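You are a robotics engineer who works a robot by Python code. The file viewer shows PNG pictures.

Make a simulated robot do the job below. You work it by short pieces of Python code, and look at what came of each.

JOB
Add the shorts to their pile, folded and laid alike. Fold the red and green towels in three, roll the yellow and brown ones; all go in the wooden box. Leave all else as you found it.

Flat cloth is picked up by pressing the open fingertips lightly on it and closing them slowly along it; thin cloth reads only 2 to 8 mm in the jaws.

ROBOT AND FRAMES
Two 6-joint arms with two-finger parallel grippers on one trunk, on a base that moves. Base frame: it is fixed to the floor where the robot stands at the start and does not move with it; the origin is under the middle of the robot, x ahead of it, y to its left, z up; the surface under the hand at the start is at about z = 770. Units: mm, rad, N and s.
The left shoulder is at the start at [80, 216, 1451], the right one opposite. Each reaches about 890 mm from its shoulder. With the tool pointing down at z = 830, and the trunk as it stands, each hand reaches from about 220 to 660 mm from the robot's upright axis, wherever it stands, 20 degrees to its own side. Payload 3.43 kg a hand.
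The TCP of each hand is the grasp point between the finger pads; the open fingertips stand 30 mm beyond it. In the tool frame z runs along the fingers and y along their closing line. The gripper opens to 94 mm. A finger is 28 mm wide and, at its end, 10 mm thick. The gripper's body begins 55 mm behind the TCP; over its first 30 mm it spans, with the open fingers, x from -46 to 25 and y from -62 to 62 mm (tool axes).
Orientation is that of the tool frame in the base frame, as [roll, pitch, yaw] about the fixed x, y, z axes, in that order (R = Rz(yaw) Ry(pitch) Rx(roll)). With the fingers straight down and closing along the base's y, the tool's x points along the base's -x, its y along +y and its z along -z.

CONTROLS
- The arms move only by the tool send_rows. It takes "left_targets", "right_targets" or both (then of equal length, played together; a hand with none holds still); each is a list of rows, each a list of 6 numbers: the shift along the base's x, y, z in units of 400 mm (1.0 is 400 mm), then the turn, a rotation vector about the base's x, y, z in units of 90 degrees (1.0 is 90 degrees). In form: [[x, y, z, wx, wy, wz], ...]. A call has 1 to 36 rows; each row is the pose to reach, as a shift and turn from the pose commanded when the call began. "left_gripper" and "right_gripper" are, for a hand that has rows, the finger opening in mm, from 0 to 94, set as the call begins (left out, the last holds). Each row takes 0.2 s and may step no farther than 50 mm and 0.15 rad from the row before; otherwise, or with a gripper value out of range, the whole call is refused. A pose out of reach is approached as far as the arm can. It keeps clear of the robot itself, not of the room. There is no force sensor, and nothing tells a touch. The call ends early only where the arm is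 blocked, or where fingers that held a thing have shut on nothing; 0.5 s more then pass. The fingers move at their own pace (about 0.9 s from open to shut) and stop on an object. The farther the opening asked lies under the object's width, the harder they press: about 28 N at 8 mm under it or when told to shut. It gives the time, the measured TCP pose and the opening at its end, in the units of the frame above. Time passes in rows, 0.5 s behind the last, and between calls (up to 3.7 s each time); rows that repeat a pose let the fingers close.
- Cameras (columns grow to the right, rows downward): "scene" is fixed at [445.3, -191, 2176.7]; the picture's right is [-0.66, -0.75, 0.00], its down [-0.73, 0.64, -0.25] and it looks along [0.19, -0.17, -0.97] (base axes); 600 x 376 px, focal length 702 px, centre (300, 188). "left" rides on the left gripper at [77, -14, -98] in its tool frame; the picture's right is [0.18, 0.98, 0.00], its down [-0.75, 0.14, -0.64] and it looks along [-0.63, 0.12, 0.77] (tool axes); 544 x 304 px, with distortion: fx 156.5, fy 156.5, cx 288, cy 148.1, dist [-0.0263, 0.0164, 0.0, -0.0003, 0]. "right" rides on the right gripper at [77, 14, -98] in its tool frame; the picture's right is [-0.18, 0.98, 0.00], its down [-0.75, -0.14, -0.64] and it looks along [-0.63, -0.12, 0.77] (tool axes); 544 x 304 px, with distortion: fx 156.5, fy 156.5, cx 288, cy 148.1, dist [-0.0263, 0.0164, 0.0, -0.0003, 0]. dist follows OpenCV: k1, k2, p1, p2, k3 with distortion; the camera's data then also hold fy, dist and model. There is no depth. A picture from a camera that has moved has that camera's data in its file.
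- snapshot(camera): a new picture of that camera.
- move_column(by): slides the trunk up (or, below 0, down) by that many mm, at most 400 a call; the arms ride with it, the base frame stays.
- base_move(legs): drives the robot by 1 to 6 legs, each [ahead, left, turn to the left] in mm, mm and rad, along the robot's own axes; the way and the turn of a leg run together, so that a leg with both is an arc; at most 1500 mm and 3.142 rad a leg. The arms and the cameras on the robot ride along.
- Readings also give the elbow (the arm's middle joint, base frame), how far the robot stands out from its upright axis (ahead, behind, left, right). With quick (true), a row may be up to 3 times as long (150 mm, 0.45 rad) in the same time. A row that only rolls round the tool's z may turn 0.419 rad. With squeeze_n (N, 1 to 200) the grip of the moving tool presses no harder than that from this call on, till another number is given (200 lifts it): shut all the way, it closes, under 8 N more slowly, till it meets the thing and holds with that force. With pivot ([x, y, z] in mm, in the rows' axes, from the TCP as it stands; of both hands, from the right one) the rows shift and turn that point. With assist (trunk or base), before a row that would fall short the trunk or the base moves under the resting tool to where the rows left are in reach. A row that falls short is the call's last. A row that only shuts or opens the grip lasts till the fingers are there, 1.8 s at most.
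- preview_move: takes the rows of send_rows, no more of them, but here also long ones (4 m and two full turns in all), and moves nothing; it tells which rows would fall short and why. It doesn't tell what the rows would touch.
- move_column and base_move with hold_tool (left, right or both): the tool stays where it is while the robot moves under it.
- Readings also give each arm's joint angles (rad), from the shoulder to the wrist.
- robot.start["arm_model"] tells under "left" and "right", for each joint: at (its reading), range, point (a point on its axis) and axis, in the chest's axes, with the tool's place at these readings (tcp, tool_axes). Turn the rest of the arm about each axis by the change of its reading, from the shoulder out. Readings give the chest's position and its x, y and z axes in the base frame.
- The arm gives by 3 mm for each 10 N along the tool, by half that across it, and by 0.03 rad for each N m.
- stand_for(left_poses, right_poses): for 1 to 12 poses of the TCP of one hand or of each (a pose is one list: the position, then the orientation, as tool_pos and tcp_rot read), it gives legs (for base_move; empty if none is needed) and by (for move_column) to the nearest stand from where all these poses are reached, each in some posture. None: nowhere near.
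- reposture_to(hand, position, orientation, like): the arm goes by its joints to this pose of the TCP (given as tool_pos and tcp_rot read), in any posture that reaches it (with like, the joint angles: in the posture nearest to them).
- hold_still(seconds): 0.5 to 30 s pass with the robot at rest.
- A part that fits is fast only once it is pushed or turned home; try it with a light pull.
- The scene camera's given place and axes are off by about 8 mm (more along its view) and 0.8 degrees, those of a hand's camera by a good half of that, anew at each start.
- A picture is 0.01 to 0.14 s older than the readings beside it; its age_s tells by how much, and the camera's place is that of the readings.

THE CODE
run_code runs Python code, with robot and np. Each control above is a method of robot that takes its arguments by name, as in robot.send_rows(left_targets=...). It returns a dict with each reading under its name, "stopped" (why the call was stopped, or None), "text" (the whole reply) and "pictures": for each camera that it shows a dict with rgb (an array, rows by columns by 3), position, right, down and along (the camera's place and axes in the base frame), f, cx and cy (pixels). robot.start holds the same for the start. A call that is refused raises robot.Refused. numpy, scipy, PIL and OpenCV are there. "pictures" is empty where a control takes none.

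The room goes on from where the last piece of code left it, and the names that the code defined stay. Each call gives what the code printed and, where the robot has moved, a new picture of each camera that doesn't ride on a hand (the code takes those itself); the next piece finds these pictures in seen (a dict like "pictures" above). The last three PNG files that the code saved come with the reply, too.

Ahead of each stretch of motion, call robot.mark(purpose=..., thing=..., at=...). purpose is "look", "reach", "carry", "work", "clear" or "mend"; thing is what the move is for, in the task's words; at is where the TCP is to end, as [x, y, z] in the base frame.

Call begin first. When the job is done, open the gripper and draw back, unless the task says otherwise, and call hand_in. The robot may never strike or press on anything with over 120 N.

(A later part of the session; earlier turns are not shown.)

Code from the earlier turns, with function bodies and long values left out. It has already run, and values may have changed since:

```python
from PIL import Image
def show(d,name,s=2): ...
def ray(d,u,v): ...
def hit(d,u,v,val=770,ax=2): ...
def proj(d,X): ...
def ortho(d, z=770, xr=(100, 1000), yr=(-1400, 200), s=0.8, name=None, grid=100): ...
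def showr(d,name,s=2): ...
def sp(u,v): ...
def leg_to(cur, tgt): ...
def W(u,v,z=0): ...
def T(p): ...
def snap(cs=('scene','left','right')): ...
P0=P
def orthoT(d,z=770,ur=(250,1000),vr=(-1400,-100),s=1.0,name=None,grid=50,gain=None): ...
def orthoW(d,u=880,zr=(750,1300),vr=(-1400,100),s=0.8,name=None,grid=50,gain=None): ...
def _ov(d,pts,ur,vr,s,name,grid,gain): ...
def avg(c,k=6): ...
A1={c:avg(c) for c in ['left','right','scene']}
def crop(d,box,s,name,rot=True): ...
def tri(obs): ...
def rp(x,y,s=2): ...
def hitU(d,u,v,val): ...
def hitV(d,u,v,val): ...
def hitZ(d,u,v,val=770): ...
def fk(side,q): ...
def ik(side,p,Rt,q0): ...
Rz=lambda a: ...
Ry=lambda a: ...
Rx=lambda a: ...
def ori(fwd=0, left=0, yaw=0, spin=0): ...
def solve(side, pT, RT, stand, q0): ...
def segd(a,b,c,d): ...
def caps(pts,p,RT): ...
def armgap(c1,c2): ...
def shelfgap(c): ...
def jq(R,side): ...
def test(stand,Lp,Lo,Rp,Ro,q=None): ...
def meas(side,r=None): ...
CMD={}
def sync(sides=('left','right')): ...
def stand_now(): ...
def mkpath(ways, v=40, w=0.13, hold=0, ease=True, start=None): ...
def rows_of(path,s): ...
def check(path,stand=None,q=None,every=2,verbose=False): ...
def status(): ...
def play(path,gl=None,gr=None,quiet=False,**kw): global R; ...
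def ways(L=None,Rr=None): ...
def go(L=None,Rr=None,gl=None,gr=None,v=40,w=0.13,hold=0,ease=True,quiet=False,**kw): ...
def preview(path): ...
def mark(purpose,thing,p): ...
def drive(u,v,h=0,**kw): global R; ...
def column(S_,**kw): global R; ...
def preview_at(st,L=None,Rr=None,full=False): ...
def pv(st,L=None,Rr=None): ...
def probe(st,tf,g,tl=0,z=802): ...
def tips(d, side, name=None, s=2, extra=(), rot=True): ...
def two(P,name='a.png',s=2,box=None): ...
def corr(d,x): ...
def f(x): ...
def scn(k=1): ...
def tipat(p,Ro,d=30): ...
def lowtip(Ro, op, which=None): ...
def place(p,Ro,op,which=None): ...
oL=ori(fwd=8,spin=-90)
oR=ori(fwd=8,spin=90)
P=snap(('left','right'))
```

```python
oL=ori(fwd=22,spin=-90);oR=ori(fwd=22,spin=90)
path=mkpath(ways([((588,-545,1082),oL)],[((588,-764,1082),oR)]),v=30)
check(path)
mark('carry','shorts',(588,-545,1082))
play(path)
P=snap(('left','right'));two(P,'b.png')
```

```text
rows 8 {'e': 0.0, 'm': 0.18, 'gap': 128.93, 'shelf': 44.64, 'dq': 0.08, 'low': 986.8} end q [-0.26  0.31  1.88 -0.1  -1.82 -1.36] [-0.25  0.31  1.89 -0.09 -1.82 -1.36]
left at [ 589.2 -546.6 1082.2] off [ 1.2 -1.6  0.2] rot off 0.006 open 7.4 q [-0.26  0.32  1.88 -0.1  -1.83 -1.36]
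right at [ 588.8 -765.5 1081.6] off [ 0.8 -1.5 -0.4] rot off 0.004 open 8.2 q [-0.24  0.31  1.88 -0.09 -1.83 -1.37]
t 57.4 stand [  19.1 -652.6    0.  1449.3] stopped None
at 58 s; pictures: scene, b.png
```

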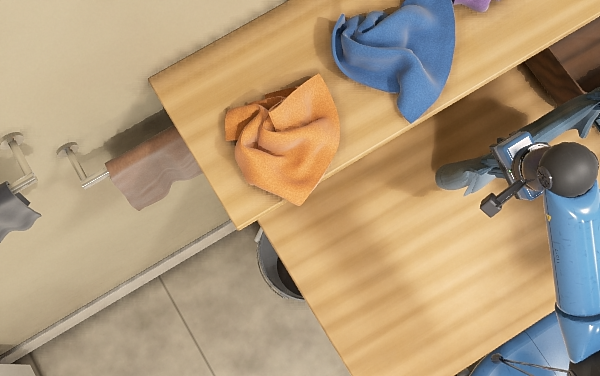

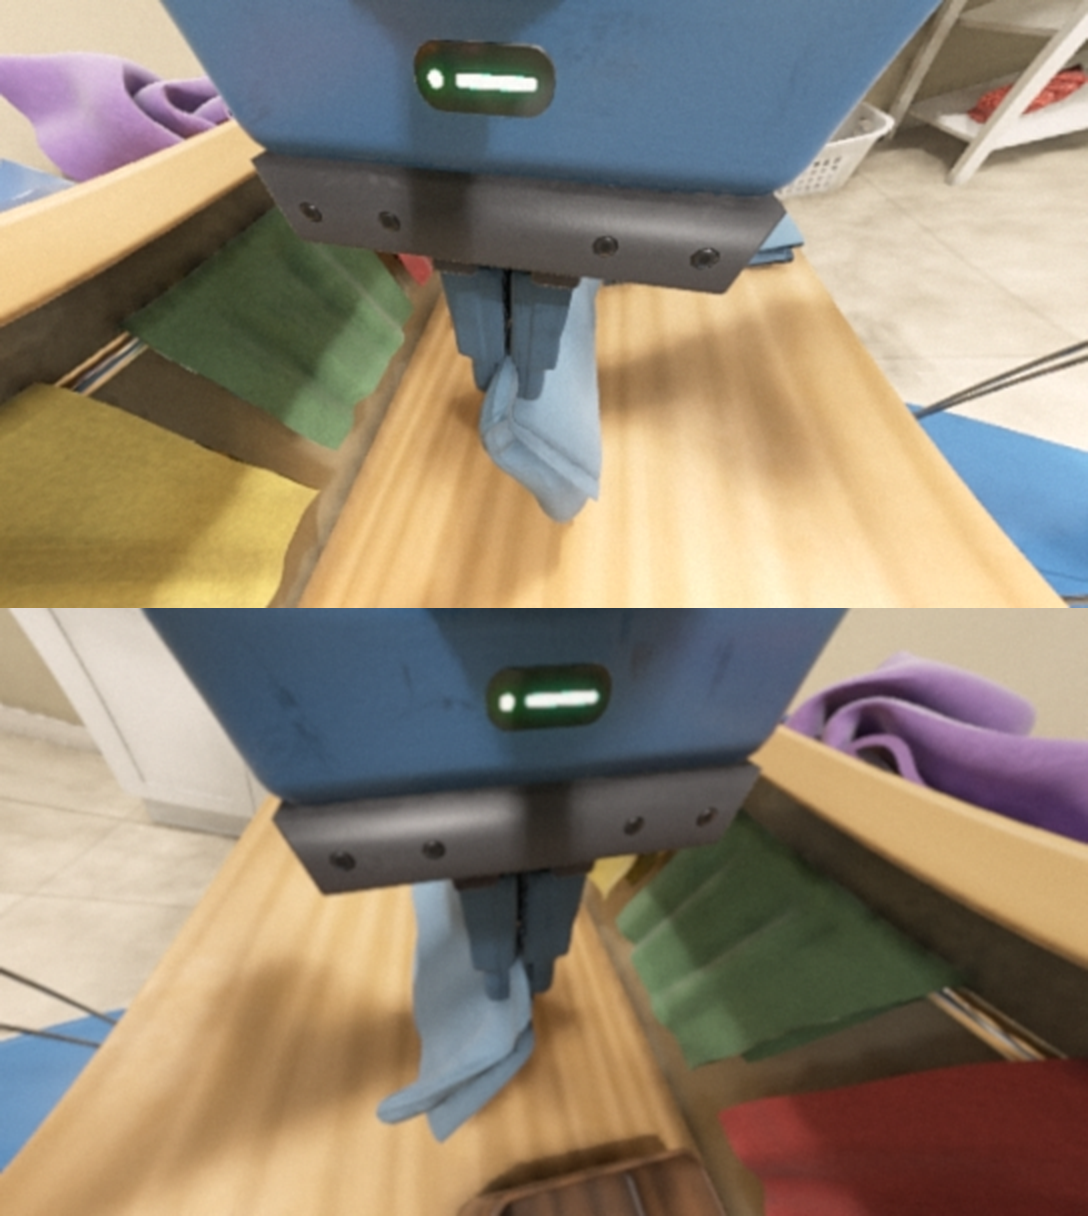

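```python
Pc=P; s=scn(2)
print('waist end',tri([(s,(438,179)),(P['left'],rp(565,520))]))
print('right hem',tri([(P['right'],rp(442,1140-608)),(P['left'],rp(600,283))]))
print('pile top far-left',tri([(A1['left'],rp(380*7+262,190*7+298,7)),(P0['right'],rp(858,338))]))
orthoT(s,z=810,ur=(430,700),vr=(-900,-400),s=2,name='a.png');
```

```text
waist end (array([ 641., -525.,  811.]), [10.7, 10.7])
right hem (array([ 601., -808.,  849.]), [7.8, 7.8])
pile top far-left (array([ 581., -877.,  797.]), [2.7, 2.7])
at 61 s; pictures: a.png
```

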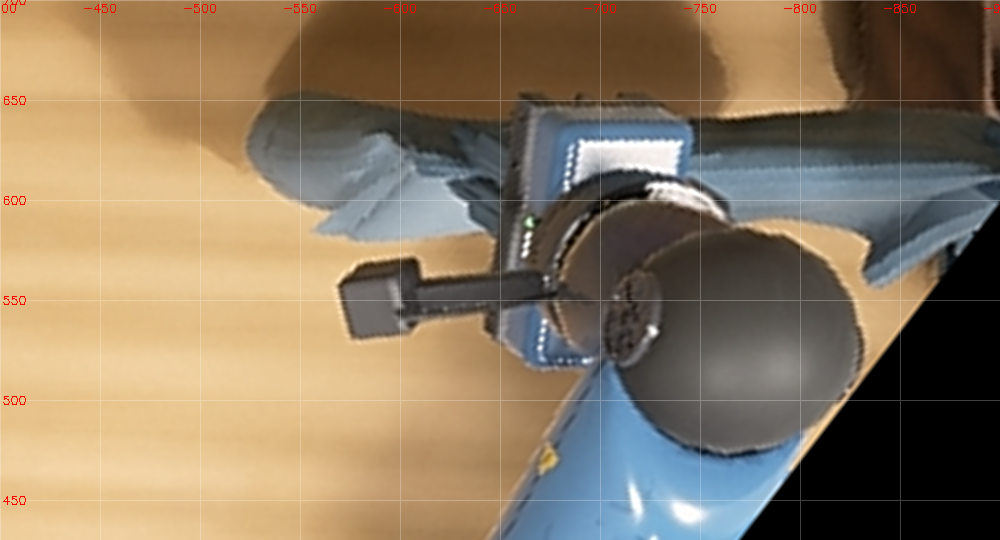

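```python
st=stand_now()
mark('carry','shorts',(548,-927,1082))
drive(st[0]-42,st[1]-381,0)
P=snap(('left','right'));two(P,'b.png')
```

```text
left at [ 546.7 -927.5 1081.6] off [0. 0. 0.] rot off 0.000 open 7.4 q [-0.26  0.32  1.88 -0.1  -1.83 -1.36]
right at [  545.4 -1146.1  1081.3] off [0. 0. 0.] rot off 0.000 open 8.2 q [-0.24  0.31  1.88 -0.09 -1.82 -1.37]
t 64.1 stand [  -23.4 -1028.9    -0.4  1449.3] stopped None
at 65 s; pictures: scene, b.png
```

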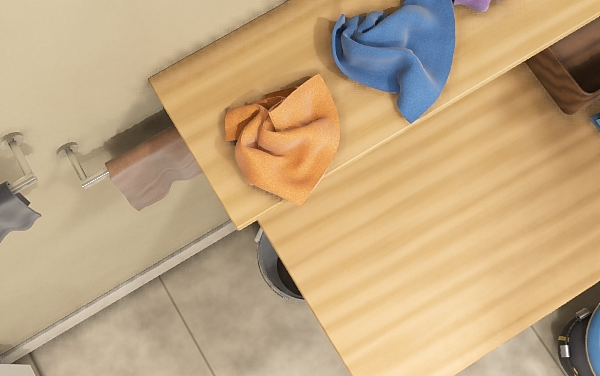

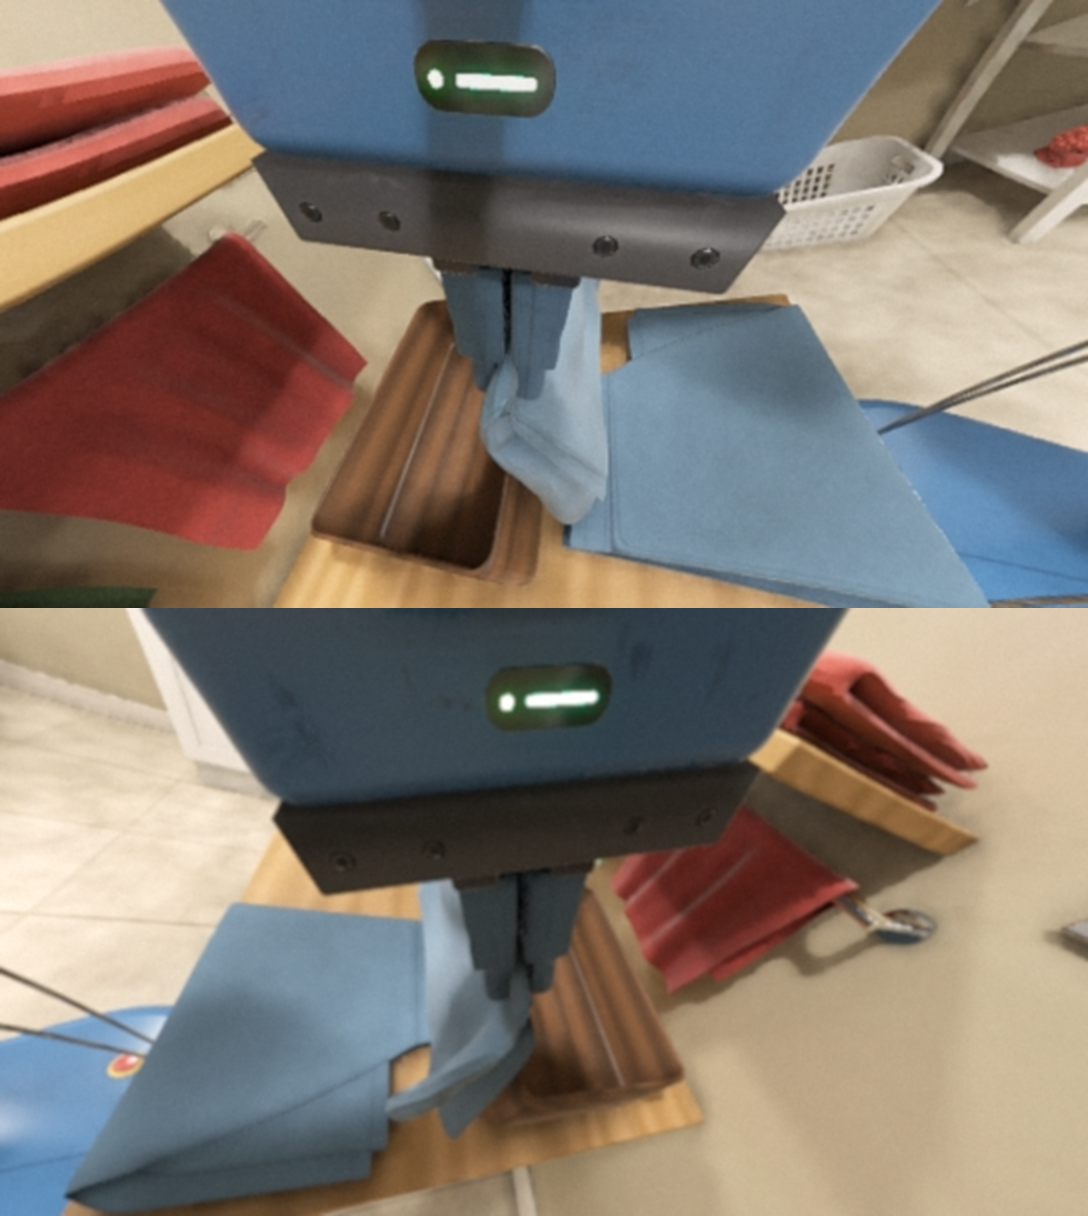

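```python
Pd={c:avg(c,3) for c in ('left','right')}
L_,R_=Pd['left'],Pd['right']
print('pile near right',tri([(L_,rp(801,307)),(R_,rp(66,1195-608))]))
print('pile near left',hitZ(R_,*rp(231,904-608),792).round())
print('pile far left',hitZ(L_,*rp(565,548),795).round())
print('hem corner top',tri([(L_,rp(628,311)),(R_,rp(386,1147-608))]))
print('box far right top',tri([(L_,rp(420,301)),(R_,rp(682,1077-608))]))
print('box far left top',tri([(L_,rp(311,531)),(R_,rp(590,884-608))]))
print('red BR',tri([(L_,rp(367,363)),(R_,rp(668,992-608))]),'red BL',tri([(L_,rp(257,549)),(R_,rp(611,887-608))]),'red TR',tri([(L_,rp(236,233)),(R_,rp(857,884-608))]))
a=orthoT(L_,z=793,ur=(280,660),vr=(-1240,-840),s=1.6,grid=20);b=orthoT(R_,z=793,ur=(280,660),vr=(-1240,-840),s=1.6,grid=20)
Image.fromarray(np.hstack([a,b])).save('a.png')
a=orthoT(L_,z=877,ur=(580,920),vr=(-1240,-820),s=1.5,grid=20);b=orthoT(R_,z=877,ur=(580,920),vr=(-1240,-820),s=1.5,grid=20)
Image.fromarray(np.hstack([a,b])).save('b.png')
crop(R_,(350,0,520,200),6,'c.png')
```

```text
pile near right (array([  317., -1169.,   776.]), [4.0, 4.0])
pile near left [ 328. -902.  792.]
pile far left [ 592. -881.  795.]
hem corner top (array([  522., -1182.,   790.]), [4.2, 4.2])
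box far right top (array([  841., -1176.,   879.]), [1.2, 1.2])
box far left top (array([ 844., -849.,  878.]), [3.2, 3.2])
red BR (array([  902., -1062.,   871.]), [1.4, 1.4]) red BL (array([ 921., -824.,  864.]), [1.3, 1.3]) red TR (array([  897., -1082.,  1109.]), [3.3, 3.3])
at 71 s; pictures: a.png, b.png, c.png
```

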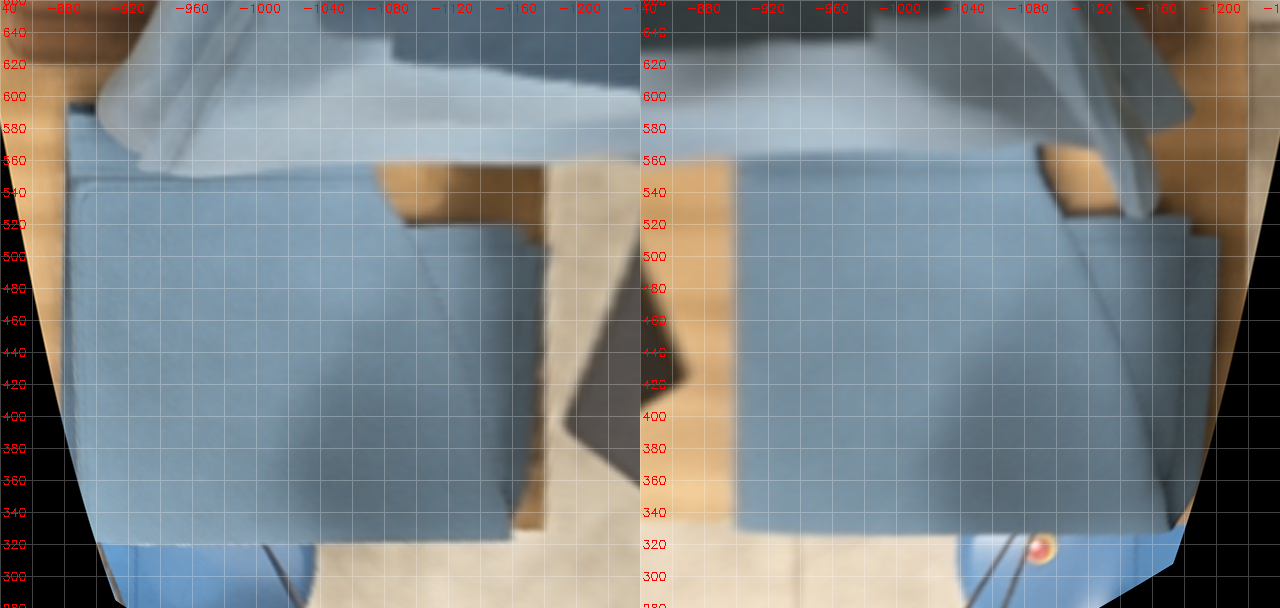

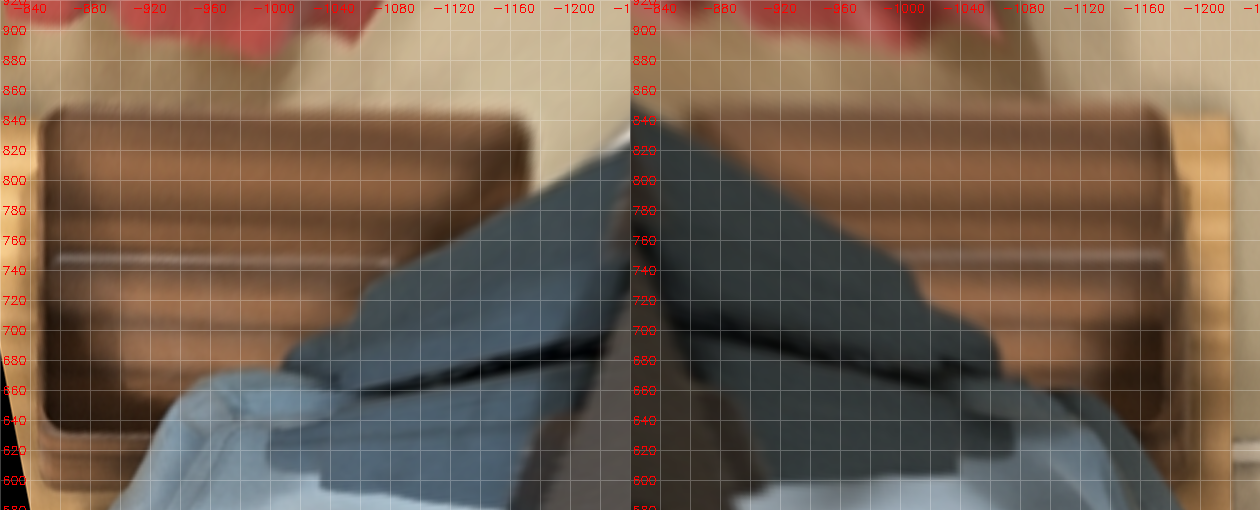

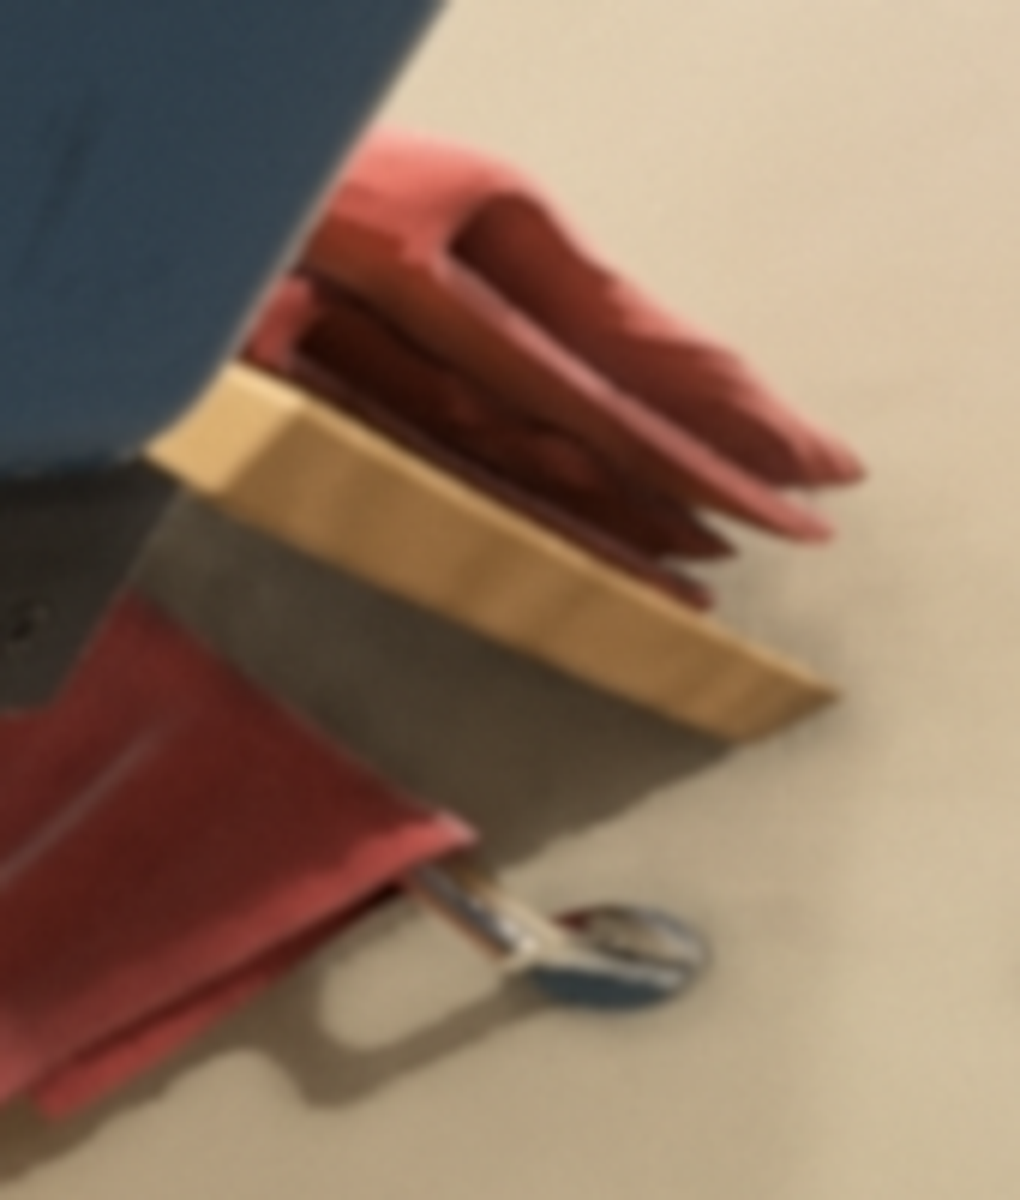

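```python
def both(tp,vL,vR,tf):
    L=[(tipat((u,vL,z),ori(fwd=t,spin=-90)),ori(fwd=t,spin=-90)) for (u,z),t in zip(tp,tf)]
    Rr=[(tipat((u,vR,z),ori(fwd=t,spin=90)),ori(fwd=t,spin=90)) for (u,z),t in zip(tp,tf)]
    return L,Rr
L,Rr=both([(602,1052),(598,1036),(572,1008),(548,982),(515,960)],-922,-1141,[22]*5)
path=mkpath(ways(L,Rr),v=16);check(path)
mark('carry','shorts',L[-1][0])
play(path)
P=snap(('left','right'));two(P,'b.png')
```

```text
rows 13 {'e': 0.0, 'm': 0.2, 'gap': 128.75, 'shelf': 43.05, 'dq': 0.06, 'low': 1038.33} end q [-0.28  0.11  1.84 -0.11 -1.58 -1.31] [-0.28  0.11  1.84 -0.1  -1.58 -1.32]
left at [ 503.3 -923.7  988.7] off [-0.5 -1.7  0.9] rot off 0.002 open 7.4 q [-0.28  0.11  1.85 -0.1  -1.59 -1.31]
right at [  503.1 -1143.2   988.2] off [-0.7 -2.2  0.4] rot off 0.004 open 8.2 q [-0.28  0.11  1.84 -0.1  -1.58 -1.32]
t 74.8 stand [  -24.1 -1031.5    -0.4  1449.3] stopped None
at 75 s; pictures: scene, b.png
```

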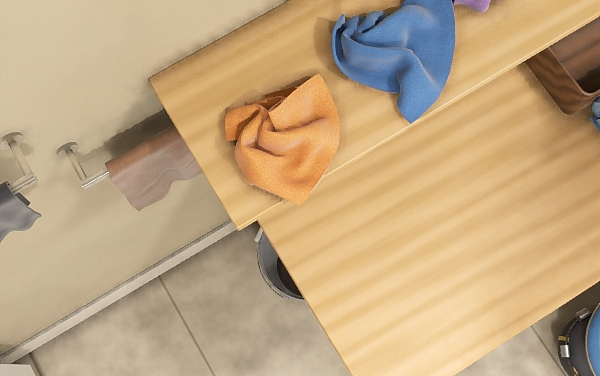

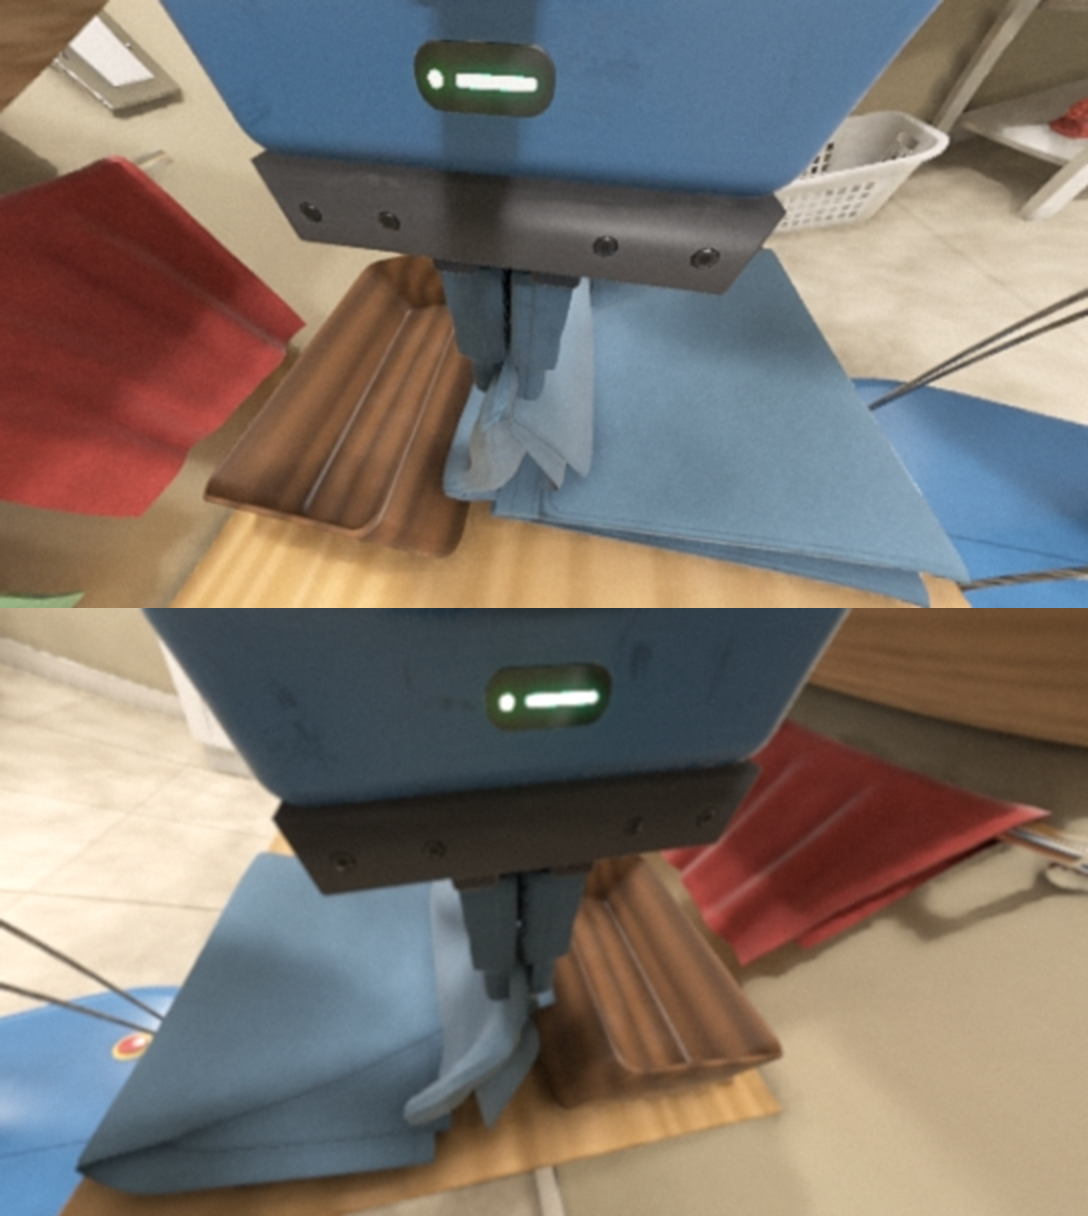

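```python
L,Rr=both([(488,946),(458,920)],-922,-1141,[23,25])
mark('carry','shorts',L[-1][0])
go(L,Rr,v=14)
P=snap(('left','right'));two(P,'b.png')
```

```text
left at [ 445.2 -923.9  947.9] off [-0.1 -1.9  0.7] rot off 0.005 open 7.4 q [-0.33 -0.09  1.93 -0.14 -1.43 -1.24]
right at [  444.9 -1142.8   947.4] off [-0.4 -1.8  0.2] rot off 0.002 open 8.2 q [-0.34 -0.09  1.92 -0.14 -1.43 -1.25]
t 77.0 stand [  -24.1 -1031.5    -0.4  1449.3] stopped None
at 78 s; pictures: scene, b.png
```

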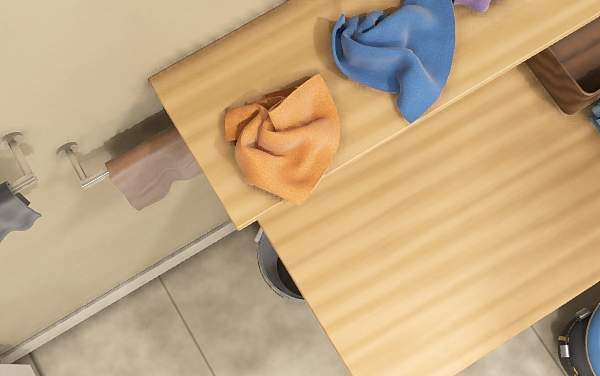

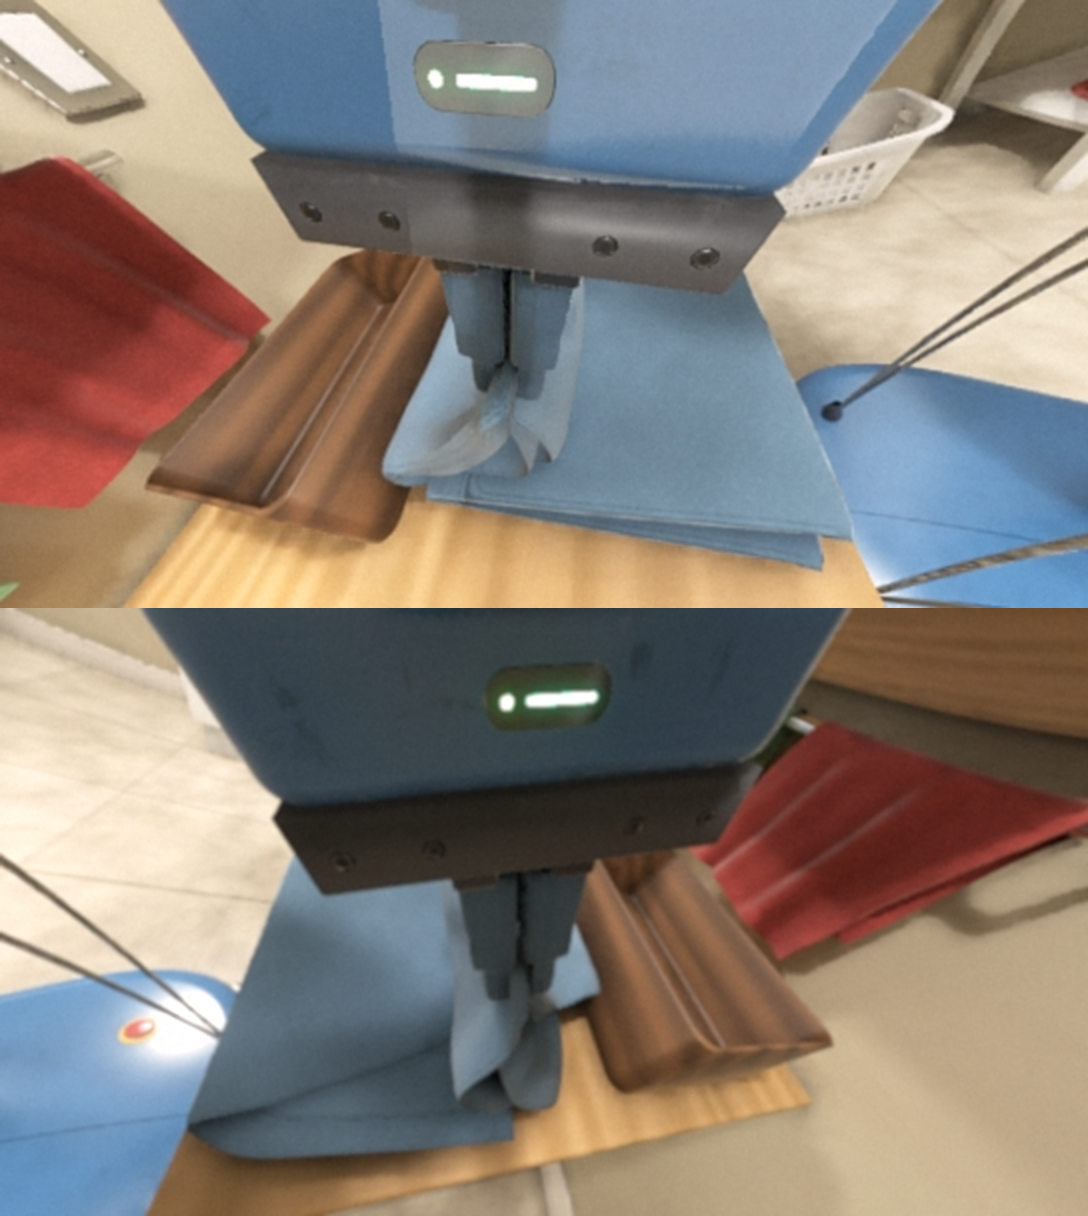

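```python
Pe={c:avg(c,4) for c in ('left','right')}
a=crop(Pe['left'],(180,160,320,280),7,'a.png');b=crop(Pe['right'],(190,160,330,280),7,'b.png')
print(hitZ(Pe['right'],*rp(457,1100-608),795),hitZ(Pe['right'],*rp(557,1105-608),795),hitZ(Pe['left'],*rp(525,476),795),hitZ(Pe['left'],*rp(550,462),795),hitZ(Pe['left'],*rp(385,470),815))
```

```text
[  468.05671102 -1172.59716412   795.        ] [  548.25884059 -1183.75960227   795.        ] [ 498.30003584 -904.35992209  795.        ] [ 479.61981337 -915.53472458  795.        ] [ 620.17269732 -893.77385251  815.        ]
at 78 s; pictures: a.png, b.png
```

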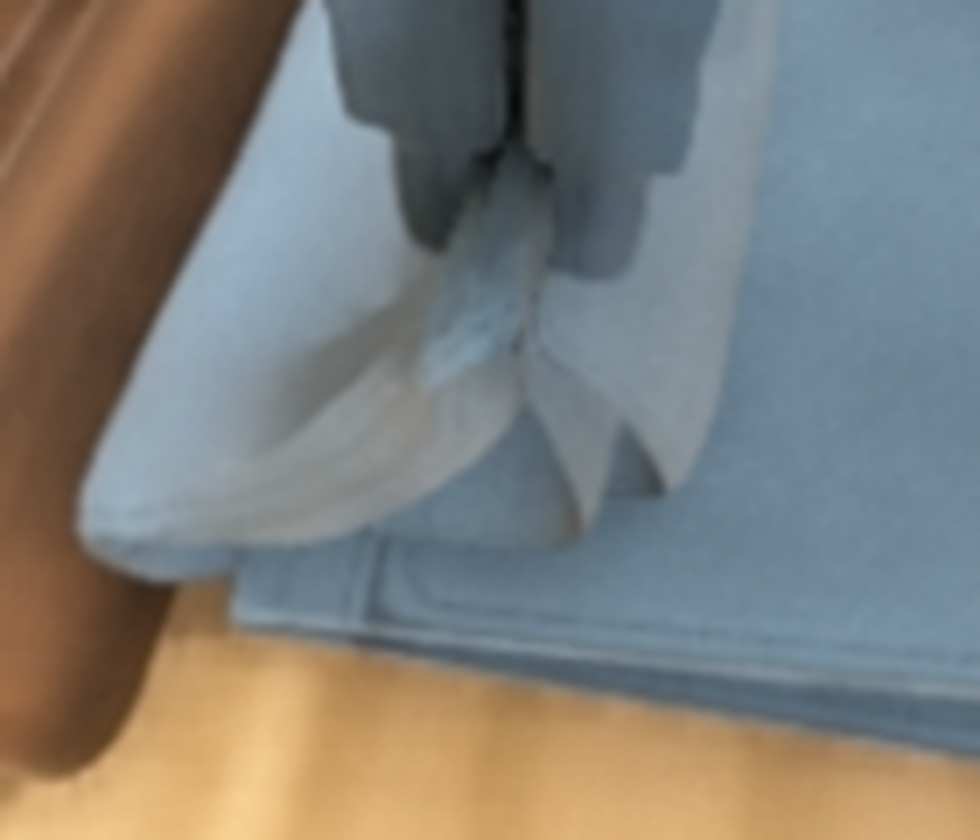

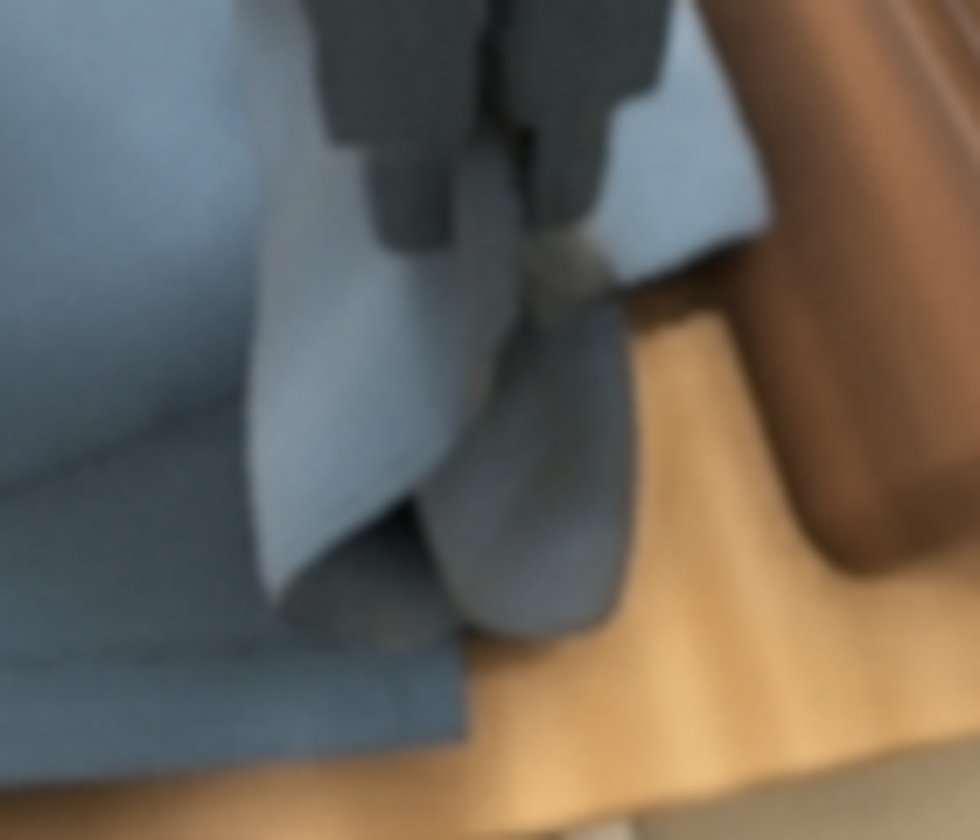

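```python
L,Rr=both([(420,880),(384,840),(354,812)],-921,-1140,[30,36,42])
path=mkpath(ways(L,Rr),v=16);check(path);preview(path)
mark('carry','shorts',L[-1][0])
play(path)
P=snap(('left','right'));two(P,'b.png')
a=orthoT(P['left'],z=800,ur=(280,660),vr=(-1240,-840),s=1.6,grid=20);b=orthoT(P['right'],z=800,ur=(280,660),vr=(-1240,-840),s=1.6,grid=20)
Image.fromarray(np.hstack([a,b])).save('a.png')
```

```text
rows 12 {'e': 0.0, 'm': 0.62, 'gap': 128.91, 'shelf': 237.24, 'dq': 0.1, 'low': 882.12} end q [-0.64 -0.44  1.75 -0.61 -0.78 -0.6 ] [-0.65 -0.43  1.74 -0.61 -0.78 -0.6 ]
every row is in reach
left at [ 333.7 -922.9  835.9] off [-0.2 -1.9  1.6] rot off 0.007 open 7.4 q [-0.65 -0.44  1.75 -0.62 -0.78 -0.59]
right at [  333.7 -1141.8   835. ] off [-0.2 -1.8  0.7] rot off 0.007 open 8.2 q [-0.65 -0.44  1.74 -0.62 -0.78 -0.59]
t 80.3 stand [  -24.1 -1031.7    -0.4  1449.4] stopped None
at 80 s; pictures: scene, b.png, a.png
```

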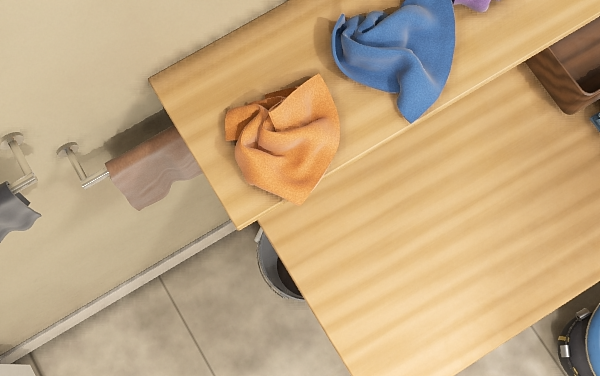

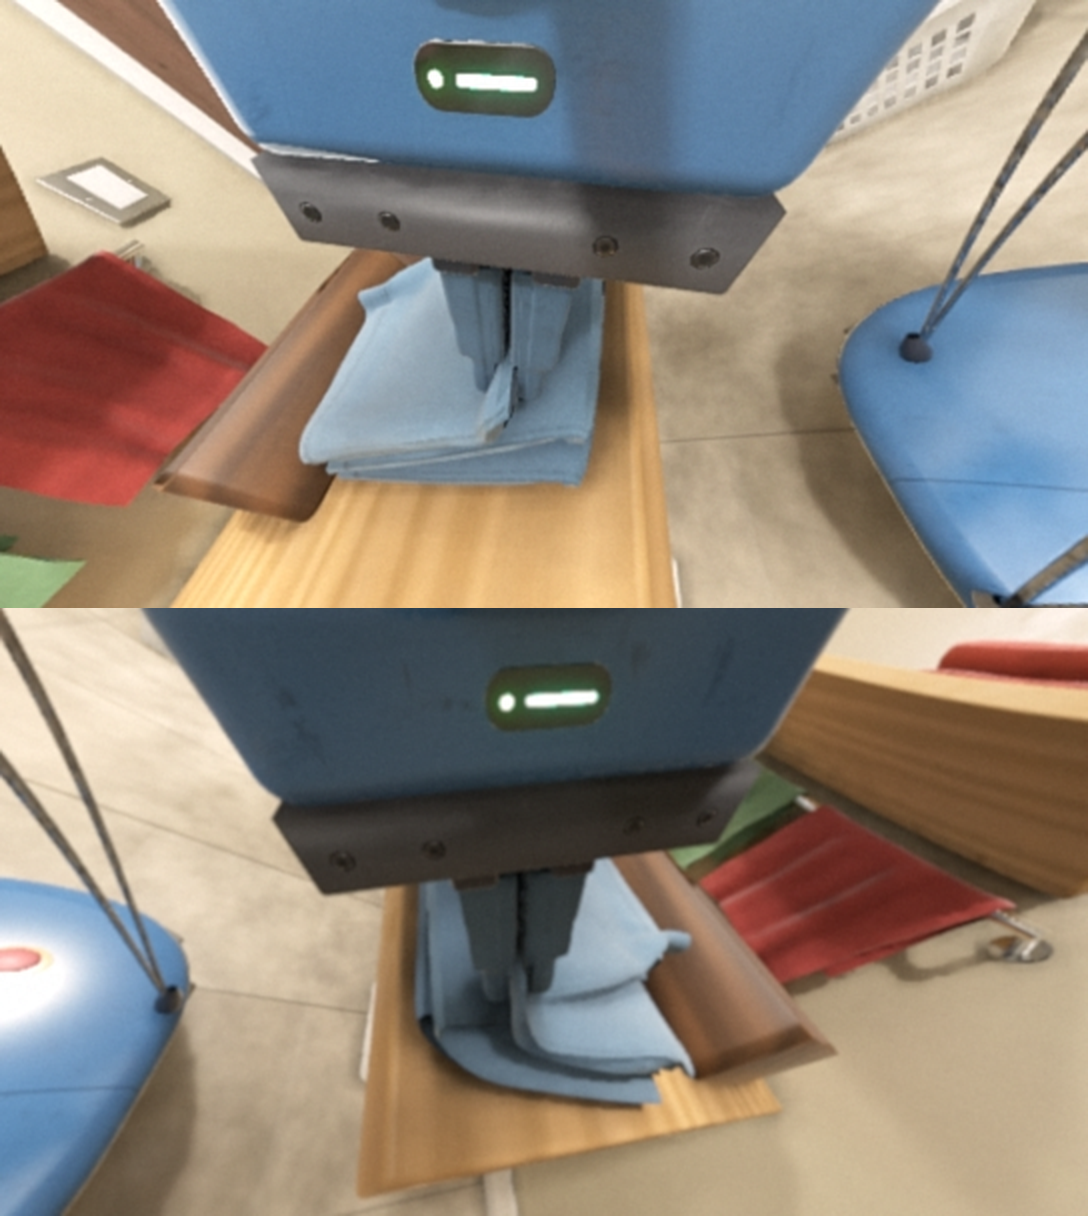

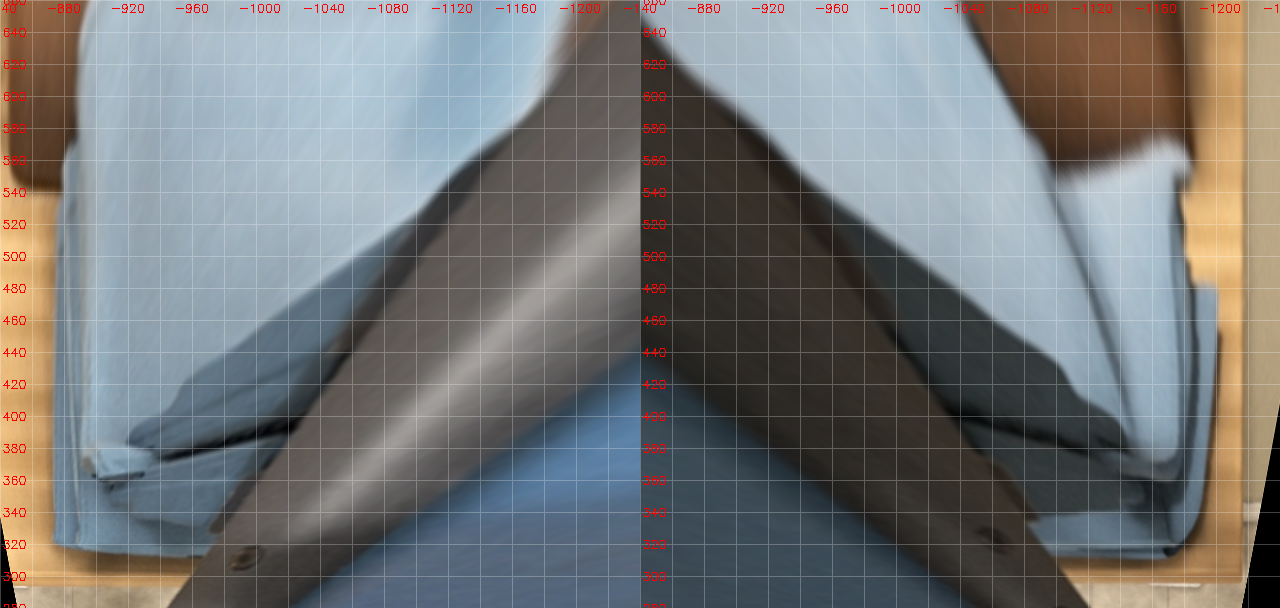

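```python
s=scn(3)
print(hitV(P['left'],*rp(302,452),-893).round(), hitV(P['left'],*rp(328,470),-882).round(), hitV(P['left'],*rp(485,440),-892).round())
print('waist right',tri([(P['left'],rp(358,296)),(P['right'],rp(689,940-608))]))
print('hem right',hitV(P['right'],*rp(693,1072-608),-1185).round())
orthoT(s,z=810,ur=(520,680),vr=(-980,-820),s=4,name='a.png',grid=20);
```

```text
[ 604. -893.  814.] [ 565. -882.  799.] [ 374. -892.  800.]
waist right (array([  606., -1061.,   849.]), [0.1, 0.1])
hem right [  530. -1185.   811.]
at 80 s; pictures: a.png
```

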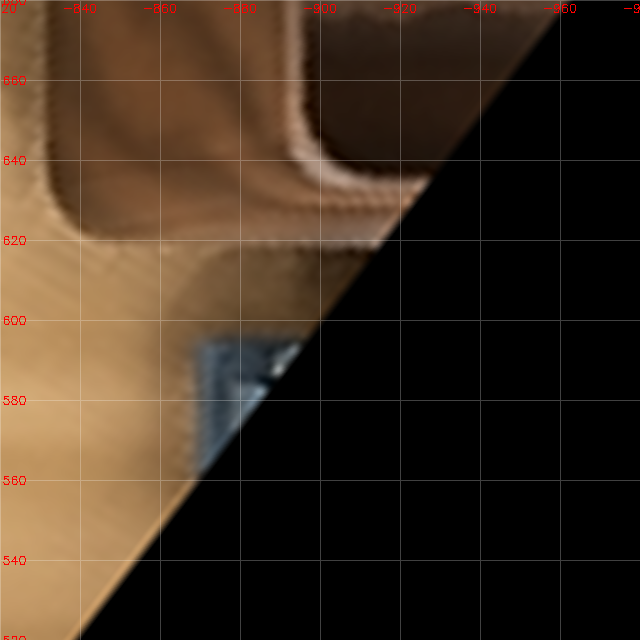

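```python
oL=CMD['left'][1];oR=CMD['right'][1]
L=[(CMD['left'][0]+[-5,0,4],oL),(CMD['left'][0]+[-24,0,20],oL),(CMD['left'][0]+[-25,0,60],oL)]
Rr=[(CMD['right'][0]+[-5,0,4],oR),(CMD['right'][0]+[-24,0,20],oR),(CMD['right'][0]+[-25,0,60],oR)]
path=mkpath(ways(L,Rr),v=12)
path={s:[(CMD[s][0]+[-2,0,1],CMD[s][1])]+path[s] for s in path}
preview(path)
mark('clear','shorts',L[-1][0])
play(path,gl=36,gr=36,squeeze_n=200)
P=snap(('left','right'));two(P,'b.png')
```

```text
every row is in reach
left at [ 308.1 -922.   895.3] off [-0.8 -1.   1. ] rot off 0.005 open 36.5 q [-0.74 -0.54  2.   -0.59 -0.96 -0.61]
right at [  308.4 -1141.9   894.9] off [-0.5 -1.9  0.6] rot off 0.005 open 36.2 q [-0.74 -0.54  2.   -0.58 -0.96 -0.62]
t 82.5 stand [  -24.4 -1031.6    -0.4  1449.4] stopped None
at 83 s; pictures: scene, b.png
```

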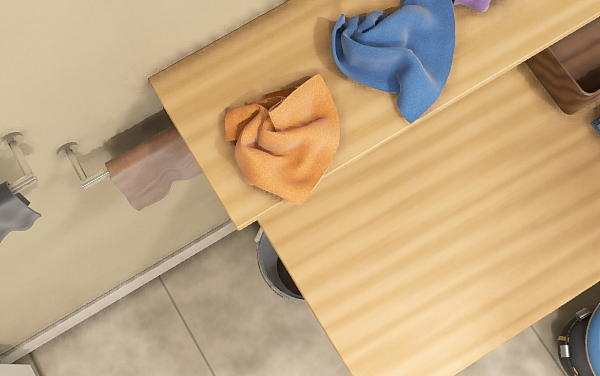

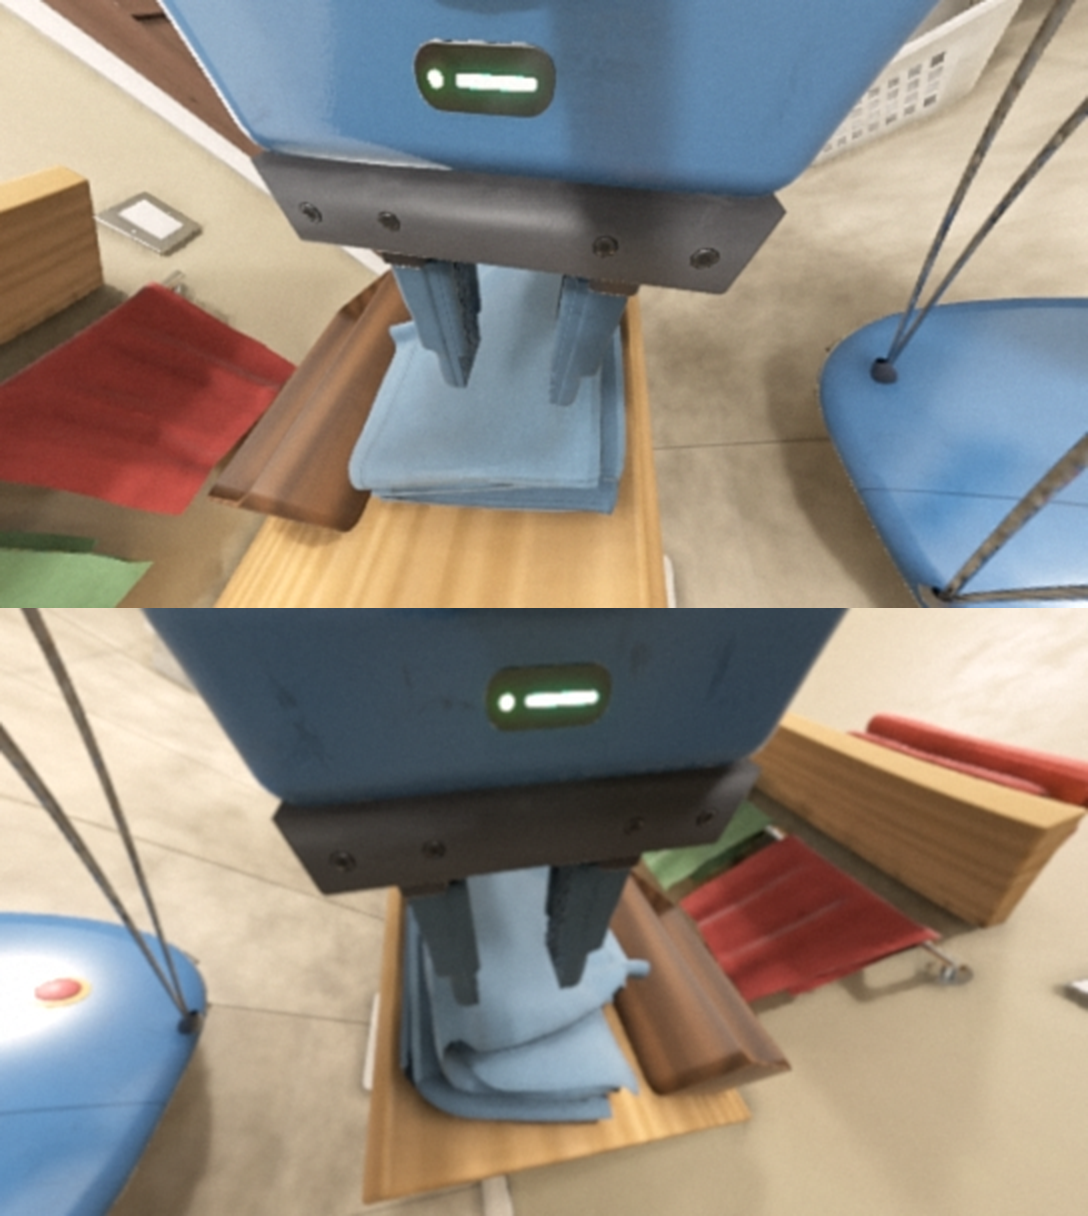

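```python
Pf=P
for st in [(125,-945,0,1380),(115,-945,0,1360)]:
    test(st,(922,-850,915),ori(fwd=55),(922,-1040,915),ori(fwd=55))
    test(st,(580,-835,1260),ori(fwd=50),(580,-1055,1260),ori(fwd=50))
for st in [(-10,-500,0,1380),(20,-500,0,1380)]:
    test(st,(340,-390,1230),ori(fwd=45),(340,-610,1230),ori(fwd=45))
    test(st,(640,-390,950),ori(fwd=20),(640,-610,950),ori(fwd=20))
    test(st,(490,-390,810),ori(fwd=10),(490,-610,810),ori(fwd=10))
    test(st,(350,-390,800),ori(spin=-90),(350,-610,800),ori(spin=90))
    test(st,(630,-390,815),ori(spin=-90,fwd=-15),(630,-610,815),ori(spin=90,fwd=-15))
def rotU(d,u,name=None,vr=(-1150,-750),zr=(820,1150),s=1.6): return orthoW(d,u=u,vr=vr,zr=zr,s=s,name=name)
Image.fromarray(np.hstack([rotU(Pd['left'],905),rotU(Pe['right'],905)])).save('a.png')
```

```text
(125, -945, 0, 1380) L [-0.22  0.67  0.74 -0.38 -0.49  0.47] e0 m0.70 elb [ 454. -784. 1120.] | R [-0.22  0.67  0.74 -0.38 -0.49  0.46] e0 m0.70 elb [  454. -1106.  1120.] gap 44 shelf 60 60
(125, -945, 0, 1380) L [-0.52  0.38  2.57 -0.54 -2.01  0.07] e39 m0.00 elb [ 351. -812. 1057.] | R [-0.52  0.38  2.57 -0.54 -2.01  0.07] e39 m0.00 elb [  351. -1078.  1057.] gap 74 shelf 55 55
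(115, -945, 0, 1360) L [-0.21  0.7   0.76 -0.35 -0.53  0.43] e0 m0.72 elb [ 450. -784. 1106.] | R [-0.21  0.7   0.76 -0.35 -0.53  0.43] e0 m0.72 elb [  450. -1105.  1106.] gap 44 shelf 65 65
(115, -945, 0, 1360) L [-0.5   0.42  2.57 -0.52 -2.01  0.05] e41 m0.00 elb [ 355. -817. 1045.] | R [-0.5   0.42  2.57 -0.52 -2.01  0.05] e41 m0.00 elb [  356. -1073.  1045.] gap 74 shelf 55 55
(-10, -500, 0, 1380) L [-0.93  0.2   2.57 -1.06 -2.01  0.19] e96 m0.00 elb [ 134. -370. 1032.] | R [-0.93  0.2   2.57 -1.06 -2.01  0.19] e97 m0.00 elb [ 134. -630. 1032.] gap -73 shelf 296 296
(-10, -500, 0, 1380) L [-0.21  0.48  1.42 -0.07 -1.56  0.2 ] e0 m0.45 elb [ 264. -325. 1075.] | R [-0.21  0.47  1.43 -0.07 -1.56  0.2 ] e0 m0.45 elb [ 264. -674. 1075.] gap 74 shelf 62 62
(-10, -500, 0, 1380) L [-0.27  0.12  1.53 -0.05 -1.48  0.27] e0 m0.53 elb [ 146. -305. 1025.] | R [-0.27  0.12  1.53 -0.05 -1.48  0.27] e0 m0.53 elb [ 146. -694. 1025.] gap 74 shelf 223 223
(-10, -500, 0, 1380) L [-0.36 -0.16  1.81  0.   -1.65 -1.21] e0 m0.36 elb [  51. -277. 1016.] | R [-0.36 -0.16  1.81  0.   -1.65 -1.21] e0 m0.36 elb [  51. -723. 1017.] gap 130 shelf 317 317
(-10, -500, 0, 1380) L [-0.17  0.93  0.22  0.04 -1.31 -1.41] e28 m0.18 elb [ 377. -337. 1192.] | R [-0.17  0.93  0.22  0.04 -1.31 -1.41] e28 m0.18 elb [ 377. -662. 1192.] gap 136 shelf 87 87
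(20, -500, 0, 1380) L [-1.08  0.15  2.57 -1.22 -2.01  0.24] e110 m0.00 elb [ 143. -365. 1028.] | R [-1.08  0.15  2.57 -1.23 -2.01  0.24] e110 m0.00 elb [ 143. -635. 1028.] gap -89 shelf 296 296
(20, -500, 0, 1380) L [-0.22  0.39  1.56 -0.08 -1.61  0.21] e0 m0.40 elb [ 269. -322. 1060.] | R [-0.22  0.39  1.56 -0.07 -1.61  0.21] e0 m0.40 elb [ 269. -678. 1060.] gap 74 shelf 62 62
(20, -500, 0, 1380) L [-0.29  0.04  1.63 -0.05 -1.5   0.29] e0 m0.51 elb [ 148. -299. 1019.] | R [-0.29  0.04  1.63 -0.05 -1.5   0.29] e0 m0.51 elb [ 148. -701. 1019.] gap 74 shelf 223 223
(20, -500, 0, 1380) L [-0.4  -0.23  1.88  0.   -1.64 -1.17] e0 m0.36 elb [  56. -266. 1019.] | R [-0.4  -0.23  1.88  0.   -1.64 -1.17] e0 m0.36 elb [  56. -734. 1019.] gap 130 shelf 317 317
(20, -500, 0, 1380) L [-0.18  0.91  0.22  0.05 -1.35 -1.41] e10 m0.18 elb [ 404. -339. 1187.] | R [-0.18  0.91  0.22  0.05 -1.35 -1.41] e10 m0.18 elb [ 404. -660. 1187.] gap 134 shelf 81 81
at 83 s; pictures: a.png
```

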